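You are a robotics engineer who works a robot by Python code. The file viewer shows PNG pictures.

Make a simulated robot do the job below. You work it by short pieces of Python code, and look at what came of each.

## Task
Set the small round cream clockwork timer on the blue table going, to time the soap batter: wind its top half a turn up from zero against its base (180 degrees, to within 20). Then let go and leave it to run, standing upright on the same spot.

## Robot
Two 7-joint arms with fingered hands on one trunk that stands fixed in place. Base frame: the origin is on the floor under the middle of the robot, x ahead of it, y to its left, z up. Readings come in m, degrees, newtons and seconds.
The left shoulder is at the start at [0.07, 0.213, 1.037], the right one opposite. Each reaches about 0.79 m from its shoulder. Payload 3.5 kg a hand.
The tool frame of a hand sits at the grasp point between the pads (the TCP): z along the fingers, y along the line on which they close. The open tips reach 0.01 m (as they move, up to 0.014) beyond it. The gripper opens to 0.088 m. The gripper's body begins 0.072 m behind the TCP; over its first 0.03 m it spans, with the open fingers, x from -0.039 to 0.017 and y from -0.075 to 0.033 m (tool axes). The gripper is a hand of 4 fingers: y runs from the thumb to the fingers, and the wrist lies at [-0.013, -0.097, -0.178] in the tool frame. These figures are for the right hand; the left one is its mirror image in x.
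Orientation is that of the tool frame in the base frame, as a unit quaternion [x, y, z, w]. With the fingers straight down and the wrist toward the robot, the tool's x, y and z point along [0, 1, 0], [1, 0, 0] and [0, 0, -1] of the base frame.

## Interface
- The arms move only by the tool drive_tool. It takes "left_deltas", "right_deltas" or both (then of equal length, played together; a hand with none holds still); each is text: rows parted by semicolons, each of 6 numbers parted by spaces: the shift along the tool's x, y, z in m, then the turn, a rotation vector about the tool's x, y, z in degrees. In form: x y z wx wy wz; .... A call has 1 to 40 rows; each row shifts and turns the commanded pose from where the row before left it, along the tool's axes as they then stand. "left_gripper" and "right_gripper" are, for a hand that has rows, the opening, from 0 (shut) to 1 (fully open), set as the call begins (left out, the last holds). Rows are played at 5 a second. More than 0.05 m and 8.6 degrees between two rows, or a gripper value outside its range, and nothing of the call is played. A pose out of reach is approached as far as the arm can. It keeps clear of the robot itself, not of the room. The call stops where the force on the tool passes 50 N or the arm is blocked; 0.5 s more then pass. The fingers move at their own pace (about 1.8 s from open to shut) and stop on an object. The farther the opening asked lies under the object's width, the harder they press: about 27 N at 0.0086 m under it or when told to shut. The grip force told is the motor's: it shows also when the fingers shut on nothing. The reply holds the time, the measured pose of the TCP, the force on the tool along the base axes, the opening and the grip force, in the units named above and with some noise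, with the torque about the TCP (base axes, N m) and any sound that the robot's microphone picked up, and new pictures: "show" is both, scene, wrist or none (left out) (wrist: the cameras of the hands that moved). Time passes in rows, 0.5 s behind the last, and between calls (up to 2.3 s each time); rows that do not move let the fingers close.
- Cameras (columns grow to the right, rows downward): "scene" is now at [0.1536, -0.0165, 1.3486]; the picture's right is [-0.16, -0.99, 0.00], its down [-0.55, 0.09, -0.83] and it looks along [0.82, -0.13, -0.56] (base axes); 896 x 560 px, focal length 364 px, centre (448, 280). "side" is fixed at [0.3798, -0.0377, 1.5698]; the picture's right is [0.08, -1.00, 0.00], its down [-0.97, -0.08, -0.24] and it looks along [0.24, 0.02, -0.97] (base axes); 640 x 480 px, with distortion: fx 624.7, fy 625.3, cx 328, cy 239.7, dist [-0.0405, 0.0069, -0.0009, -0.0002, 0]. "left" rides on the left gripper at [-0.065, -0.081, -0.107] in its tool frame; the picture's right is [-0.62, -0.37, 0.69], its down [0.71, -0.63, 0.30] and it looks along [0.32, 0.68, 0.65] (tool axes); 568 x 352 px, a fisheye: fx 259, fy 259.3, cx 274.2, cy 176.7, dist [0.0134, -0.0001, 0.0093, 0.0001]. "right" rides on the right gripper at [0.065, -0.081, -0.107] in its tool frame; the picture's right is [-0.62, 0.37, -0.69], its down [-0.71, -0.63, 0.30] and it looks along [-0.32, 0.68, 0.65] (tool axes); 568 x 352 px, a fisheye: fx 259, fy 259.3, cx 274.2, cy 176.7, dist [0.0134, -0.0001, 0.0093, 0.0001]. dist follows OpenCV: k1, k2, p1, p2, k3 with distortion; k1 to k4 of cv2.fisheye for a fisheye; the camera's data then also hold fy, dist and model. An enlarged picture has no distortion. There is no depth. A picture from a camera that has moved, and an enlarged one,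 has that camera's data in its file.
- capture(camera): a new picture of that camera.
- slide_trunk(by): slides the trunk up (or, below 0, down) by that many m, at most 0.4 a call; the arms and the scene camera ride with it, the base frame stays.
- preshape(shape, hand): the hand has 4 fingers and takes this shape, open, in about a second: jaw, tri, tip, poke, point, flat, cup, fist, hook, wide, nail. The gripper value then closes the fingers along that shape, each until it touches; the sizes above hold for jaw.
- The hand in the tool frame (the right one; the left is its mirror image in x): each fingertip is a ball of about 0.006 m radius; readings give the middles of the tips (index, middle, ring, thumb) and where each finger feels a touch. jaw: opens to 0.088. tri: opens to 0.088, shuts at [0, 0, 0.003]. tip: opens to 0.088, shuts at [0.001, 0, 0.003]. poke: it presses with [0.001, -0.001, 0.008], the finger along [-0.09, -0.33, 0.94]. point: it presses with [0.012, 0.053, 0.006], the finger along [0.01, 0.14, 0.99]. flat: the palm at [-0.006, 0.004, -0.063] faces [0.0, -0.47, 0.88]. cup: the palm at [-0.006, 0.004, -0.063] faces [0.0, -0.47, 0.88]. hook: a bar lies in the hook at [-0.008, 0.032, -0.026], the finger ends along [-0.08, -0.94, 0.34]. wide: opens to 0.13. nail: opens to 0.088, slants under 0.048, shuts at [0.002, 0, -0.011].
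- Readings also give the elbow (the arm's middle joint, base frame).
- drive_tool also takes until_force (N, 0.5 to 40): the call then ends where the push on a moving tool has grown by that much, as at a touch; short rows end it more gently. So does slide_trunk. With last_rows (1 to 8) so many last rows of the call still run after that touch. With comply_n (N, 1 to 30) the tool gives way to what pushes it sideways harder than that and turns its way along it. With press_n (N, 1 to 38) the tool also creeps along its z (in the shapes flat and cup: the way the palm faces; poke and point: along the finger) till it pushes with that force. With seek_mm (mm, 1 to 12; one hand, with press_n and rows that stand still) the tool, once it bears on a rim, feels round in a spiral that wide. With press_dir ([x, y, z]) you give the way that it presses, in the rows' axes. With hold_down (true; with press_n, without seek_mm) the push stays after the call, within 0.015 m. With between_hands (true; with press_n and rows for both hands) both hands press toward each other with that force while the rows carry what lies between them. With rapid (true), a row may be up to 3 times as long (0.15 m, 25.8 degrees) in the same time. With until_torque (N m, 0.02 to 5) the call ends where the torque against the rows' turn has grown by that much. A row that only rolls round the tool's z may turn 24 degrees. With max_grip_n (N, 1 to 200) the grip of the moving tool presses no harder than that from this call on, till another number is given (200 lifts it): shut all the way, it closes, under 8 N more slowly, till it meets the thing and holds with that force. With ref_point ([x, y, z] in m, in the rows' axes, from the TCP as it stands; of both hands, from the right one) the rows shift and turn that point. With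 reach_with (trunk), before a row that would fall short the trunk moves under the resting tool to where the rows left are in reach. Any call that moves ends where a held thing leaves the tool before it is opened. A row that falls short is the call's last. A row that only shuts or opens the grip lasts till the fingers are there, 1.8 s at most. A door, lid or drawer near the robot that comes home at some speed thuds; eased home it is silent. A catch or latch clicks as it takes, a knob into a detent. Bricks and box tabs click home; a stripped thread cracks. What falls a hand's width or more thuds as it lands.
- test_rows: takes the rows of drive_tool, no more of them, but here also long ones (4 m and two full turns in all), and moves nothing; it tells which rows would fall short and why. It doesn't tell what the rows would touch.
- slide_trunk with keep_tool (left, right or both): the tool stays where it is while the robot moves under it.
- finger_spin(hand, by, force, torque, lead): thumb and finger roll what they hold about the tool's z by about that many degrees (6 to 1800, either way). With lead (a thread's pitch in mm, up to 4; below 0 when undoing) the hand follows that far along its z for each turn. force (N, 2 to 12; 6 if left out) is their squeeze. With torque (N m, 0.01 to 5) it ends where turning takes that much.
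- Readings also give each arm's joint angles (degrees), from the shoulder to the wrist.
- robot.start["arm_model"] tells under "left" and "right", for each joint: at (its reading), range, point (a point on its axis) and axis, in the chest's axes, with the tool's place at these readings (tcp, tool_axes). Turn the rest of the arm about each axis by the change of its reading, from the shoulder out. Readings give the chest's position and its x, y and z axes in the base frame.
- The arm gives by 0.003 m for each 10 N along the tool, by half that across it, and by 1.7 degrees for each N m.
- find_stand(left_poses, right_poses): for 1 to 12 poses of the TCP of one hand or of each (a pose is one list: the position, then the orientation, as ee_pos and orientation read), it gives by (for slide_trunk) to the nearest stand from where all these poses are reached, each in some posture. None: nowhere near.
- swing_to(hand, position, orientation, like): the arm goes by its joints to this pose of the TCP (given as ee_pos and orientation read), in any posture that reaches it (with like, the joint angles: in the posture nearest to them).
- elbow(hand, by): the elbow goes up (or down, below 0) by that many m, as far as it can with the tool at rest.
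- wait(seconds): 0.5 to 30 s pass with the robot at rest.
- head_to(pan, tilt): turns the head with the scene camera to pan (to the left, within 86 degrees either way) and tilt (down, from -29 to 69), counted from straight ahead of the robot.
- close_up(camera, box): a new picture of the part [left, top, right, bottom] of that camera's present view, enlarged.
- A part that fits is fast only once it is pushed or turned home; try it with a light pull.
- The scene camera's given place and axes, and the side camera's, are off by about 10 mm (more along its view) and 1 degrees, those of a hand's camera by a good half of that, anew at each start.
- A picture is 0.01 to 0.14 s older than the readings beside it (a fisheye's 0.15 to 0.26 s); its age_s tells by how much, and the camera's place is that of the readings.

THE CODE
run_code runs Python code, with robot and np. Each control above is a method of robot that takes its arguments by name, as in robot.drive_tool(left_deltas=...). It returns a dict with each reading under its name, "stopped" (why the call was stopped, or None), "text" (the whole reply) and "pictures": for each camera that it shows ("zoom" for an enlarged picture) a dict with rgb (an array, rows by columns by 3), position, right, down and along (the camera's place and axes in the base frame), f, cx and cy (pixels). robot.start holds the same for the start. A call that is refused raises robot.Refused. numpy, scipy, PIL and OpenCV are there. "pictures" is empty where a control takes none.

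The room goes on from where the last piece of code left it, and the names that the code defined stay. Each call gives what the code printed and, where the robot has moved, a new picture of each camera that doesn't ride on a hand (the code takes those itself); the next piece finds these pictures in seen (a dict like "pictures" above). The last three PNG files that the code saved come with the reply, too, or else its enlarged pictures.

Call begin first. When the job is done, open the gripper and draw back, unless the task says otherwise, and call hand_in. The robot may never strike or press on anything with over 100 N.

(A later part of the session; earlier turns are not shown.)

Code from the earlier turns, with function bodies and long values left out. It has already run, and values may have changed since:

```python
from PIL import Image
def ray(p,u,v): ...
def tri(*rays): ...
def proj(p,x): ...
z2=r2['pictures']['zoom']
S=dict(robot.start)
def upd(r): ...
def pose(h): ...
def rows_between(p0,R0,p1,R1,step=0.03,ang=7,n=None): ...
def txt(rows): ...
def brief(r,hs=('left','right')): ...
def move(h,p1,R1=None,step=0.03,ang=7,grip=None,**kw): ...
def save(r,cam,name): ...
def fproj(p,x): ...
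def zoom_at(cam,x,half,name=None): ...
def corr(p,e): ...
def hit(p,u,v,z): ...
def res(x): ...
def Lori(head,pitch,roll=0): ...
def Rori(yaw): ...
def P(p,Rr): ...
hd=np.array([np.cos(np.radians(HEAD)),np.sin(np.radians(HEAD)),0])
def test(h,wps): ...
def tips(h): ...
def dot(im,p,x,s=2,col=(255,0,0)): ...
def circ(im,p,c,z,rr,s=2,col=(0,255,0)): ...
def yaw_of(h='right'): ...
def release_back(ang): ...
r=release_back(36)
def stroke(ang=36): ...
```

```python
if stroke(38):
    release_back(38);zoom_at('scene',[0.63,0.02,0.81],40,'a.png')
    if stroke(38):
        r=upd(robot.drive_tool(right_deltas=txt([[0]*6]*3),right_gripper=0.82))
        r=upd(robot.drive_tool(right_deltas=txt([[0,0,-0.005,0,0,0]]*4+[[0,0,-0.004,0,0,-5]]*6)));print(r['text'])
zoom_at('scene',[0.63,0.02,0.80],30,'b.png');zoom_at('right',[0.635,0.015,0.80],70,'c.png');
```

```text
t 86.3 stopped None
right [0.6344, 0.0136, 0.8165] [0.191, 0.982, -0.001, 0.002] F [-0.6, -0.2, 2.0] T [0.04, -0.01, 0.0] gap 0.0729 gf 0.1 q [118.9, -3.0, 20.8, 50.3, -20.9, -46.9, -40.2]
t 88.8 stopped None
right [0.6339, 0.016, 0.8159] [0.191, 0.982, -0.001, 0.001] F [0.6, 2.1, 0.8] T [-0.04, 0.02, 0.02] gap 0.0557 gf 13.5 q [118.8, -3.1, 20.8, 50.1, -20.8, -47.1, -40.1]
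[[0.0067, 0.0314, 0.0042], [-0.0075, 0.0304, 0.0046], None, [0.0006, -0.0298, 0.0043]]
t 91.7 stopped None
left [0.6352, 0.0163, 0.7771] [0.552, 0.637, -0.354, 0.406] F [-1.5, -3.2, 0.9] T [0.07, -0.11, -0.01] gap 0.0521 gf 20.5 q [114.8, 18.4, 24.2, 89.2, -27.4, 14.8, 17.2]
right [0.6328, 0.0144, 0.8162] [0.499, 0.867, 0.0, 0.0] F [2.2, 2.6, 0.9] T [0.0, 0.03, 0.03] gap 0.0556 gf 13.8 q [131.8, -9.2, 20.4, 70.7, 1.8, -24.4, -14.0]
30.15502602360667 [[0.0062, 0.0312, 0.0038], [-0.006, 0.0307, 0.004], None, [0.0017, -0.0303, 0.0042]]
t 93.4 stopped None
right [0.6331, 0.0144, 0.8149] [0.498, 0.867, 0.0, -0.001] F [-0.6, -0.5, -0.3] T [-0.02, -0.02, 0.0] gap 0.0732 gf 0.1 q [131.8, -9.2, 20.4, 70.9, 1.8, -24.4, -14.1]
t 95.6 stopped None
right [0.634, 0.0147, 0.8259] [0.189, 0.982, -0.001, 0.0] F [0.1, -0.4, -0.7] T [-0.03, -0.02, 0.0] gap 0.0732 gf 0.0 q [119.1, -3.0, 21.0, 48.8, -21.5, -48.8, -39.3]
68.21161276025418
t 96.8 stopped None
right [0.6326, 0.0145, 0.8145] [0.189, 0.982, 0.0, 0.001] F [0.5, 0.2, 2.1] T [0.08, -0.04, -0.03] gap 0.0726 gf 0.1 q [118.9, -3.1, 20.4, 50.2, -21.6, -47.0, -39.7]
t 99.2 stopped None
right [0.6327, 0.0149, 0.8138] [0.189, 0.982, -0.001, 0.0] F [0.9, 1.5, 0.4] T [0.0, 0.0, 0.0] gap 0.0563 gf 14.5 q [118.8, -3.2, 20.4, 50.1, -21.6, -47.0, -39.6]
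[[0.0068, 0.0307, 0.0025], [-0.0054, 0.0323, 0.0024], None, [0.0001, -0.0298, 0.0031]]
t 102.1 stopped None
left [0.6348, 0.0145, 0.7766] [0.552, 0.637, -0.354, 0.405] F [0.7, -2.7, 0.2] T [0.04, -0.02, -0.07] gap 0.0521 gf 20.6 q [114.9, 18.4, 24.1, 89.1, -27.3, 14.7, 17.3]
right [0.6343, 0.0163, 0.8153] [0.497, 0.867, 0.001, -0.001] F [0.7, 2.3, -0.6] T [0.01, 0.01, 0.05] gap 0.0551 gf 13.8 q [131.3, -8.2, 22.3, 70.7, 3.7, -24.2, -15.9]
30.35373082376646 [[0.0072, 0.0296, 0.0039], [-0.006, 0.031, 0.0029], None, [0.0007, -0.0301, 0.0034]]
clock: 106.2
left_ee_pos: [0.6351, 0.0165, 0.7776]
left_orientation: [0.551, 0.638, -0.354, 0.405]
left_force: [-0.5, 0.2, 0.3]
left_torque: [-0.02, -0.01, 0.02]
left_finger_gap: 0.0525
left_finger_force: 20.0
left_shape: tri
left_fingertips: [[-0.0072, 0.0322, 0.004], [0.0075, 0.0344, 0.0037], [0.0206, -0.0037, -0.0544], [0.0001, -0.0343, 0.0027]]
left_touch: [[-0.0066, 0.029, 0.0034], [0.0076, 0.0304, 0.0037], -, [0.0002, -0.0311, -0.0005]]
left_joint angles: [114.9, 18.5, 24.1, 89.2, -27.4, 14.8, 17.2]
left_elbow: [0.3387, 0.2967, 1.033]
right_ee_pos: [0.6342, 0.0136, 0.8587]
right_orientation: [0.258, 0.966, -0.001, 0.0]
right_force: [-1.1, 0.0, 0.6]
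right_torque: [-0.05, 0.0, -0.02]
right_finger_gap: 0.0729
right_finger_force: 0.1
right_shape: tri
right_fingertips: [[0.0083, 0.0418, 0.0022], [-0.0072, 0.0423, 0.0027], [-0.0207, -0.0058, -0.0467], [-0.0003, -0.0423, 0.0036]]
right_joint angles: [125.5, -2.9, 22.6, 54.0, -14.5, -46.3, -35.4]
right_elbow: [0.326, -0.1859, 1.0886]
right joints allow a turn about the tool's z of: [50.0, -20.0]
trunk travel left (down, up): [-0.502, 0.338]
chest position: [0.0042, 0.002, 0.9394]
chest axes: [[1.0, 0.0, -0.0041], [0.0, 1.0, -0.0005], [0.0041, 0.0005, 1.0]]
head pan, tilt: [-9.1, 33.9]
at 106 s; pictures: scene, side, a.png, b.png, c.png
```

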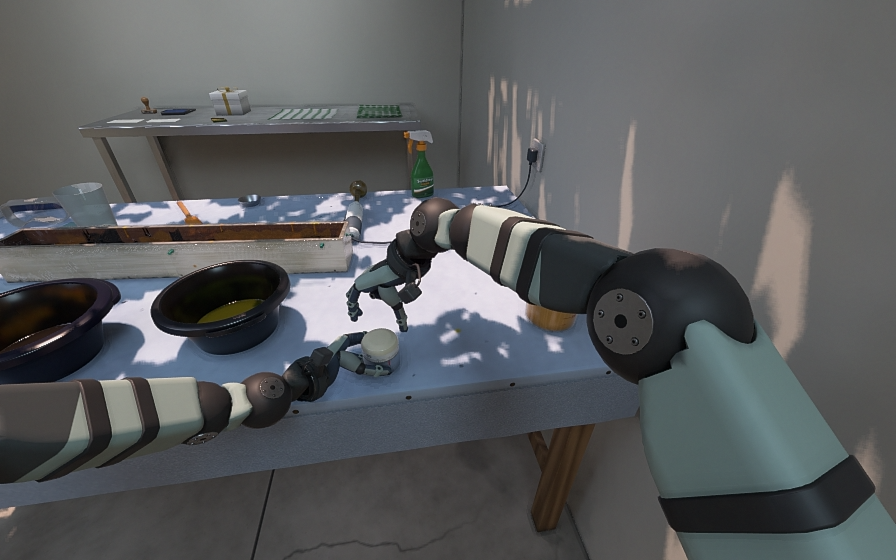

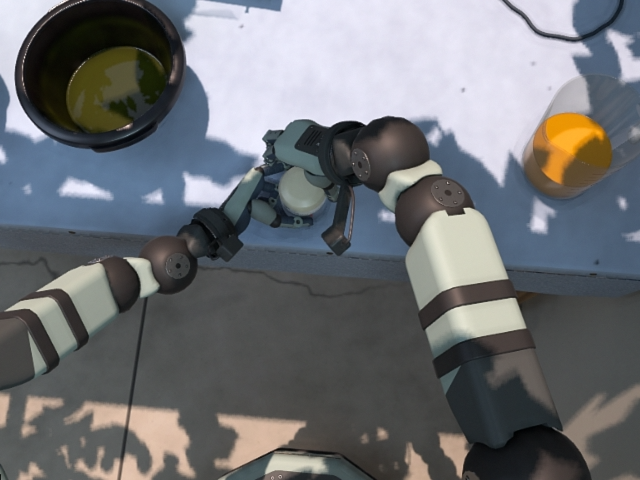

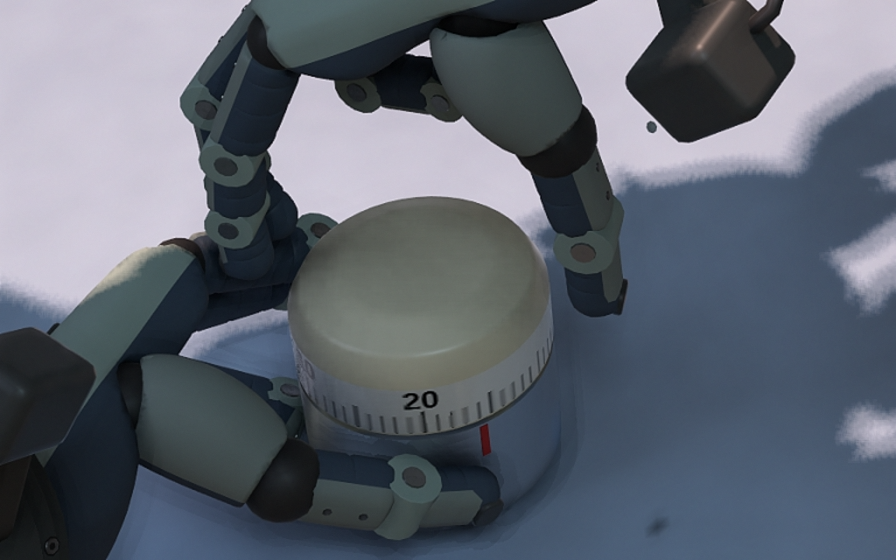

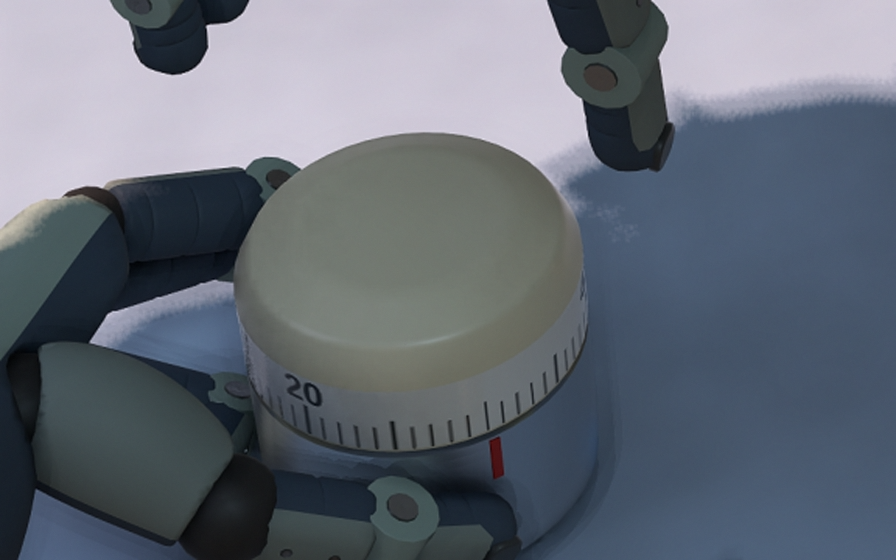

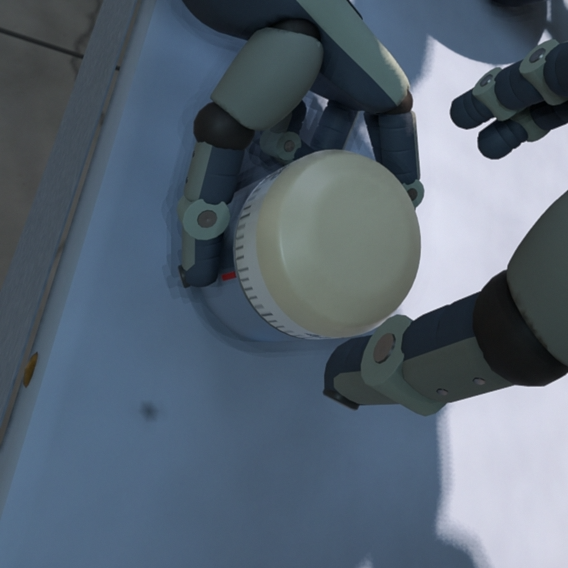

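```python
r=move('right',[0.58,-0.10,0.93],Rori(45),step=0.02)
r=upd(robot.drive_tool(left_deltas=txt([[0]*6]*3),left_gripper=0.95));brief(r,('left',))
p,Rl=pose('left')
r=move('left',p-0.015*hd+[0,0,0.005],Rl,step=0.004)
r=move('left',p-0.06*hd+[0,0,0.015],Rl,step=0.008)
r=move('left',[0.56,0.12,0.90],Rl,step=0.02)
zA=zoom_at('scene',[0.63,0.02,0.80],30,'a.png');tA=S['clock']
r=upd(robot.wait(seconds=10));print(r['text'])
zB=zoom_at('scene',[0.63,0.02,0.80],30,'b.png')
z3=robot.close_up(camera="side", box=[265,150,345,230])['pictures']['zoom'];Image.fromarray(np.hstack([z2['rgb'],z3['rgb']])).save('c.png')
```

```text
t 108.3 stopped None
right [0.5797, -0.1002, 0.9299] [0.383, 0.924, 0.002, 0.0] F [-0.2, 0.1, -0.6] T [0.0, 0.03, -0.01] gap 0.0729 gf 0.1 q [150.2, 9.1, 14.4, 82.9, -10.9, -39.6, -31.4]
t 113.8 stopped None
left [0.6351, 0.0165, 0.7779] [0.551, 0.638, -0.354, 0.405] F [-0.2, 0.0, 0.3] T [0.03, -0.02, 0.0] gap 0.0796 gf 0.0 q [114.9, 18.5, 24.1, 89.1, -27.4, 14.6, 17.3]
t 114.9 stopped None
left [0.6322, 0.0314, 0.7813] [0.551, 0.638, -0.354, 0.405] F [0.0, 0.1, 0.4] T [-0.02, 0.01, 0.02] gap 0.0796 gf 0.1 q [116.3, 20.5, 22.9, 90.6, -28.4, 13.5, 16.3]
t 116.5 stopped None
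left [0.6255, 0.0748, 0.7938] [0.551, 0.638, -0.354, 0.405] F [-0.5, -0.1, -0.1] T [-0.04, 0.01, 0.0] gap 0.0796 gf 0.1 q [119.6, 26.2, 19.1, 93.0, -31.2, 9.2, 13.8]
t 118.4 stopped None
left [0.5631, 0.1214, 0.8996] [0.55, 0.638, -0.354, 0.406] F [0.4, 0.5, 0.1] T [0.0, 0.01, 0.0] gap 0.0796 gf 0.0 q [146.8, 36.0, 10.1, 111.8, -25.2, 2.8, 14.9]
clock: 128.4
left_ee_pos: [0.5627, 0.1211, 0.8991]
left_orientation: [0.551, 0.638, -0.354, 0.405]
left_force: [-0.3, -0.6, -0.1]
left_mean force: [-0.07, 0.02, -0.05]
left_torque: [0.01, 0.01, -0.01]
left_finger_gap: 0.0796
left_finger_force: 0.0
left_shape: tri
left_fingertips: [[-0.0071, 0.0486, 0.0027], [0.0076, 0.0478, 0.0031], [0.0204, -0.006, -0.0457], [-0.0007, -0.0487, 0.0022]]
left_joint angles: [146.8, 36.0, 10.1, 111.9, -25.3, 2.8, 14.8]
left_elbow: [0.2278, 0.3827, 1.1246]
right_ee_pos: [0.5794, -0.1001, 0.9305]
right_orientation: [0.383, 0.924, 0.001, 0.0]
right_force: [0.2, 0.2, -0.4]
right_mean force: [0.07, -0.06, 0.09]
right_torque: [-0.04, 0.03, 0.04]
right_finger_gap: 0.0729
right_finger_force: 0.0
right_shape: tri
right_fingertips: [[0.0083, 0.0418, 0.0022], [-0.0072, 0.0423, 0.0027], [-0.0207, -0.0058, -0.0467], [-0.0003, -0.0423, 0.0036]]
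right_joint angles: [150.1, 9.0, 14.5, 82.8, -10.9, -39.5, -31.4]
right_elbow: [0.2417, -0.2486, 1.18]
trunk travel left (down, up): [-0.502, 0.338]
chest position: [0.0026, 0.0008, 0.9394]
chest axes: [[1.0, 0.0, -0.0032], [0.0, 1.0, -0.0006], [0.0032, 0.0006, 1.0]]
head pan, tilt: [-9.1, 33.9]
at 128 s; pictures: scene, side, a.png, b.png, c.png
```

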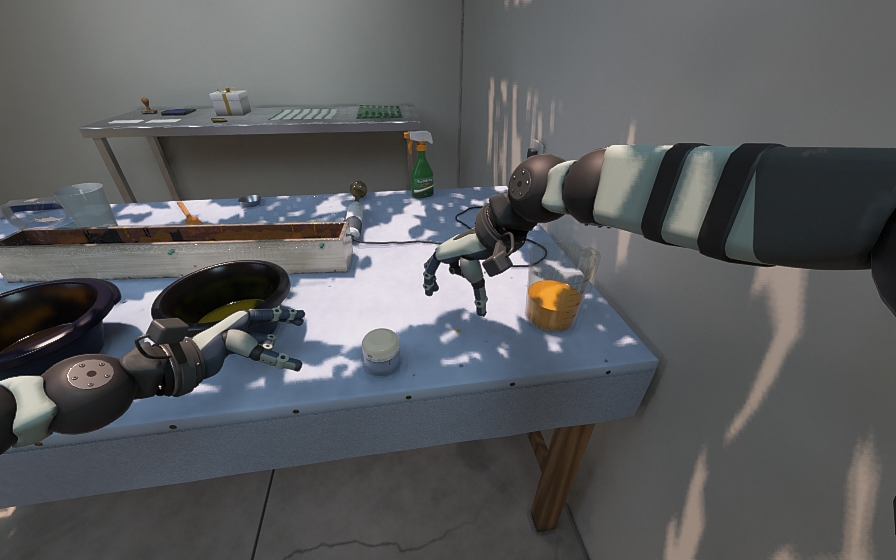

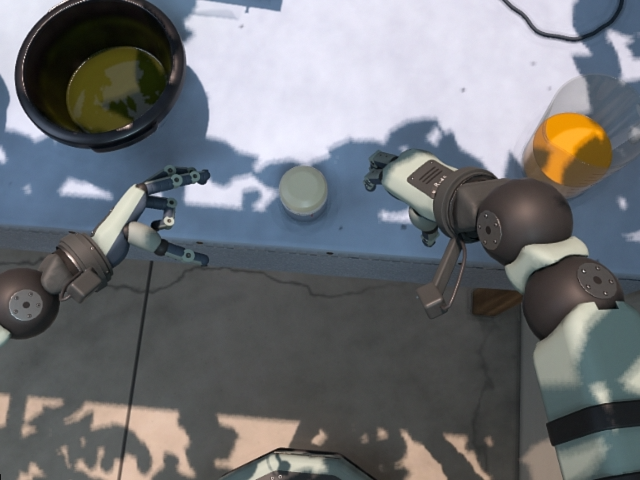

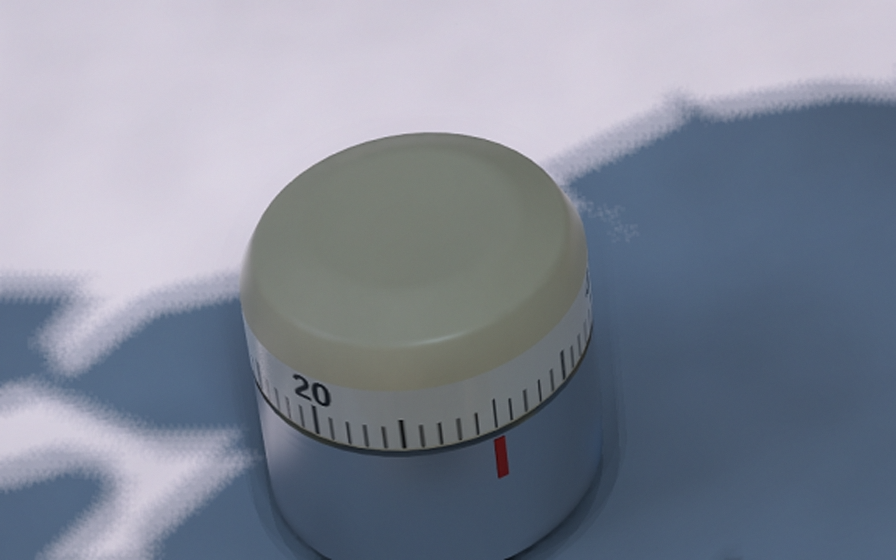

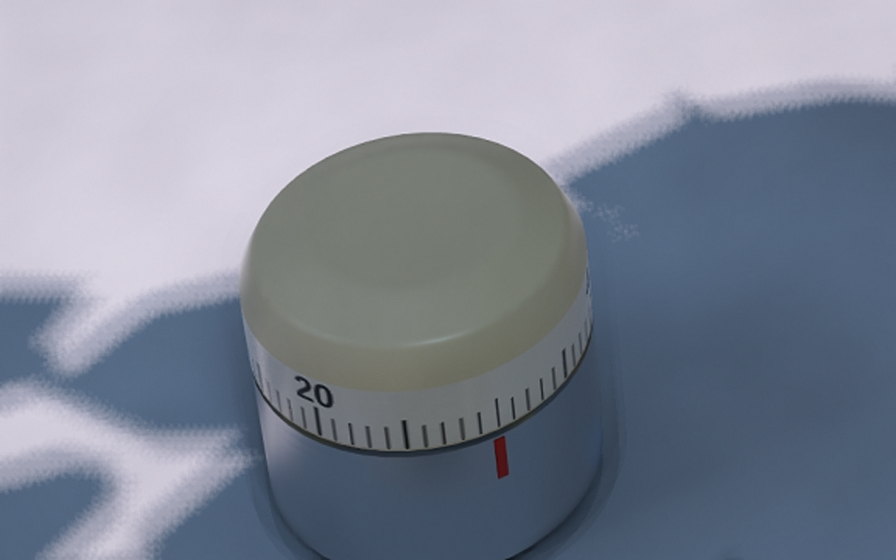

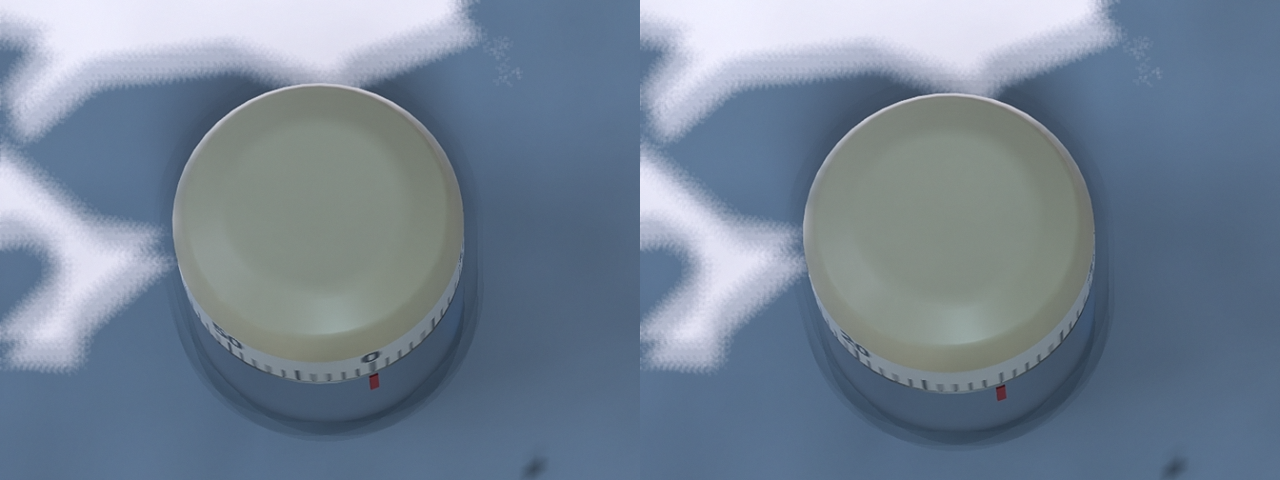

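```python
move('right',[0.54,-0.14,0.96],Rori(35),step=0.02,grip=1.0)
move('left',[0.51,0.15,0.93],None,step=0.02,grip=1.0)
zoom_at('scene',[0.63,0.02,0.79],34,'a.png');
```

```text
t 129.6 stopped None
right [0.5389, -0.1403, 0.9598] [0.462, 0.887, 0.002, 0.0] F [0.2, -0.3, -0.1] T [0.0, -0.01, 0.01] gap 0.079 gf 0.1 q [162.8, 11.5, 10.5, 94.8, -6.2, -37.3, -27.0]
t 131.0 stopped None
left [0.5096, 0.1502, 0.9295] [0.552, 0.638, -0.354, 0.404] F [-1.0, -0.5, -0.1] T [0.0, 0.0, 0.01] gap 0.0866 gf 0.0 q [163.5, 41.8, 0.6, 122.1, -22.3, -1.6, 12.9]
at 131 s; pictures: scene, side, a.png
```

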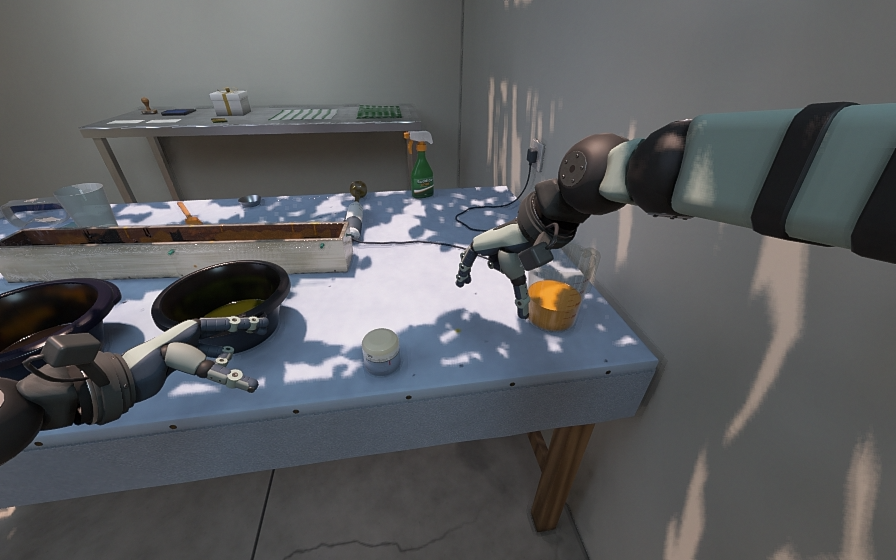

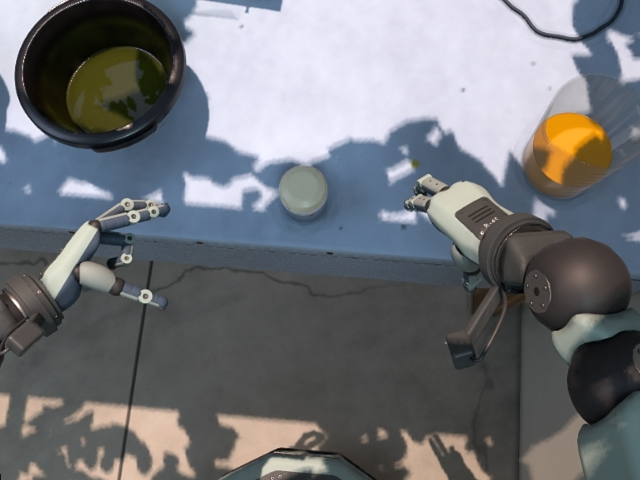

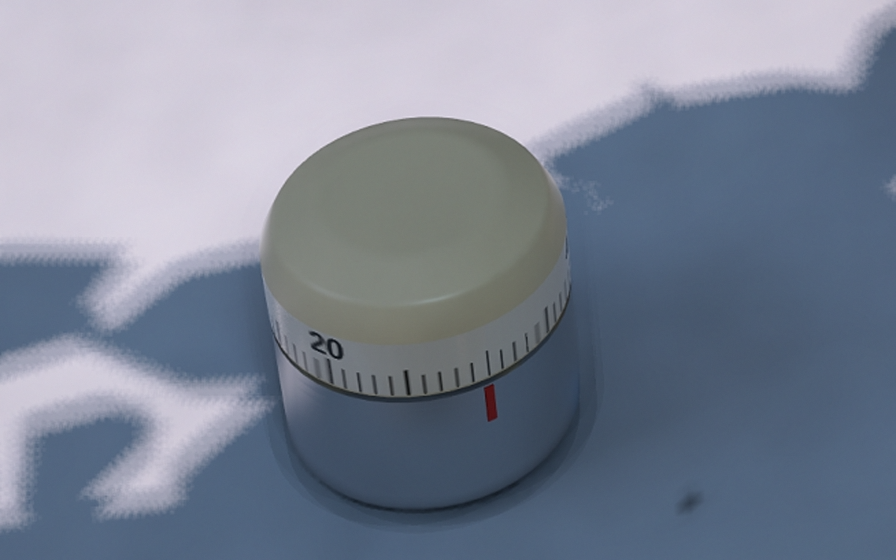

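Request:
hand_in()

```text
Handed in.
```

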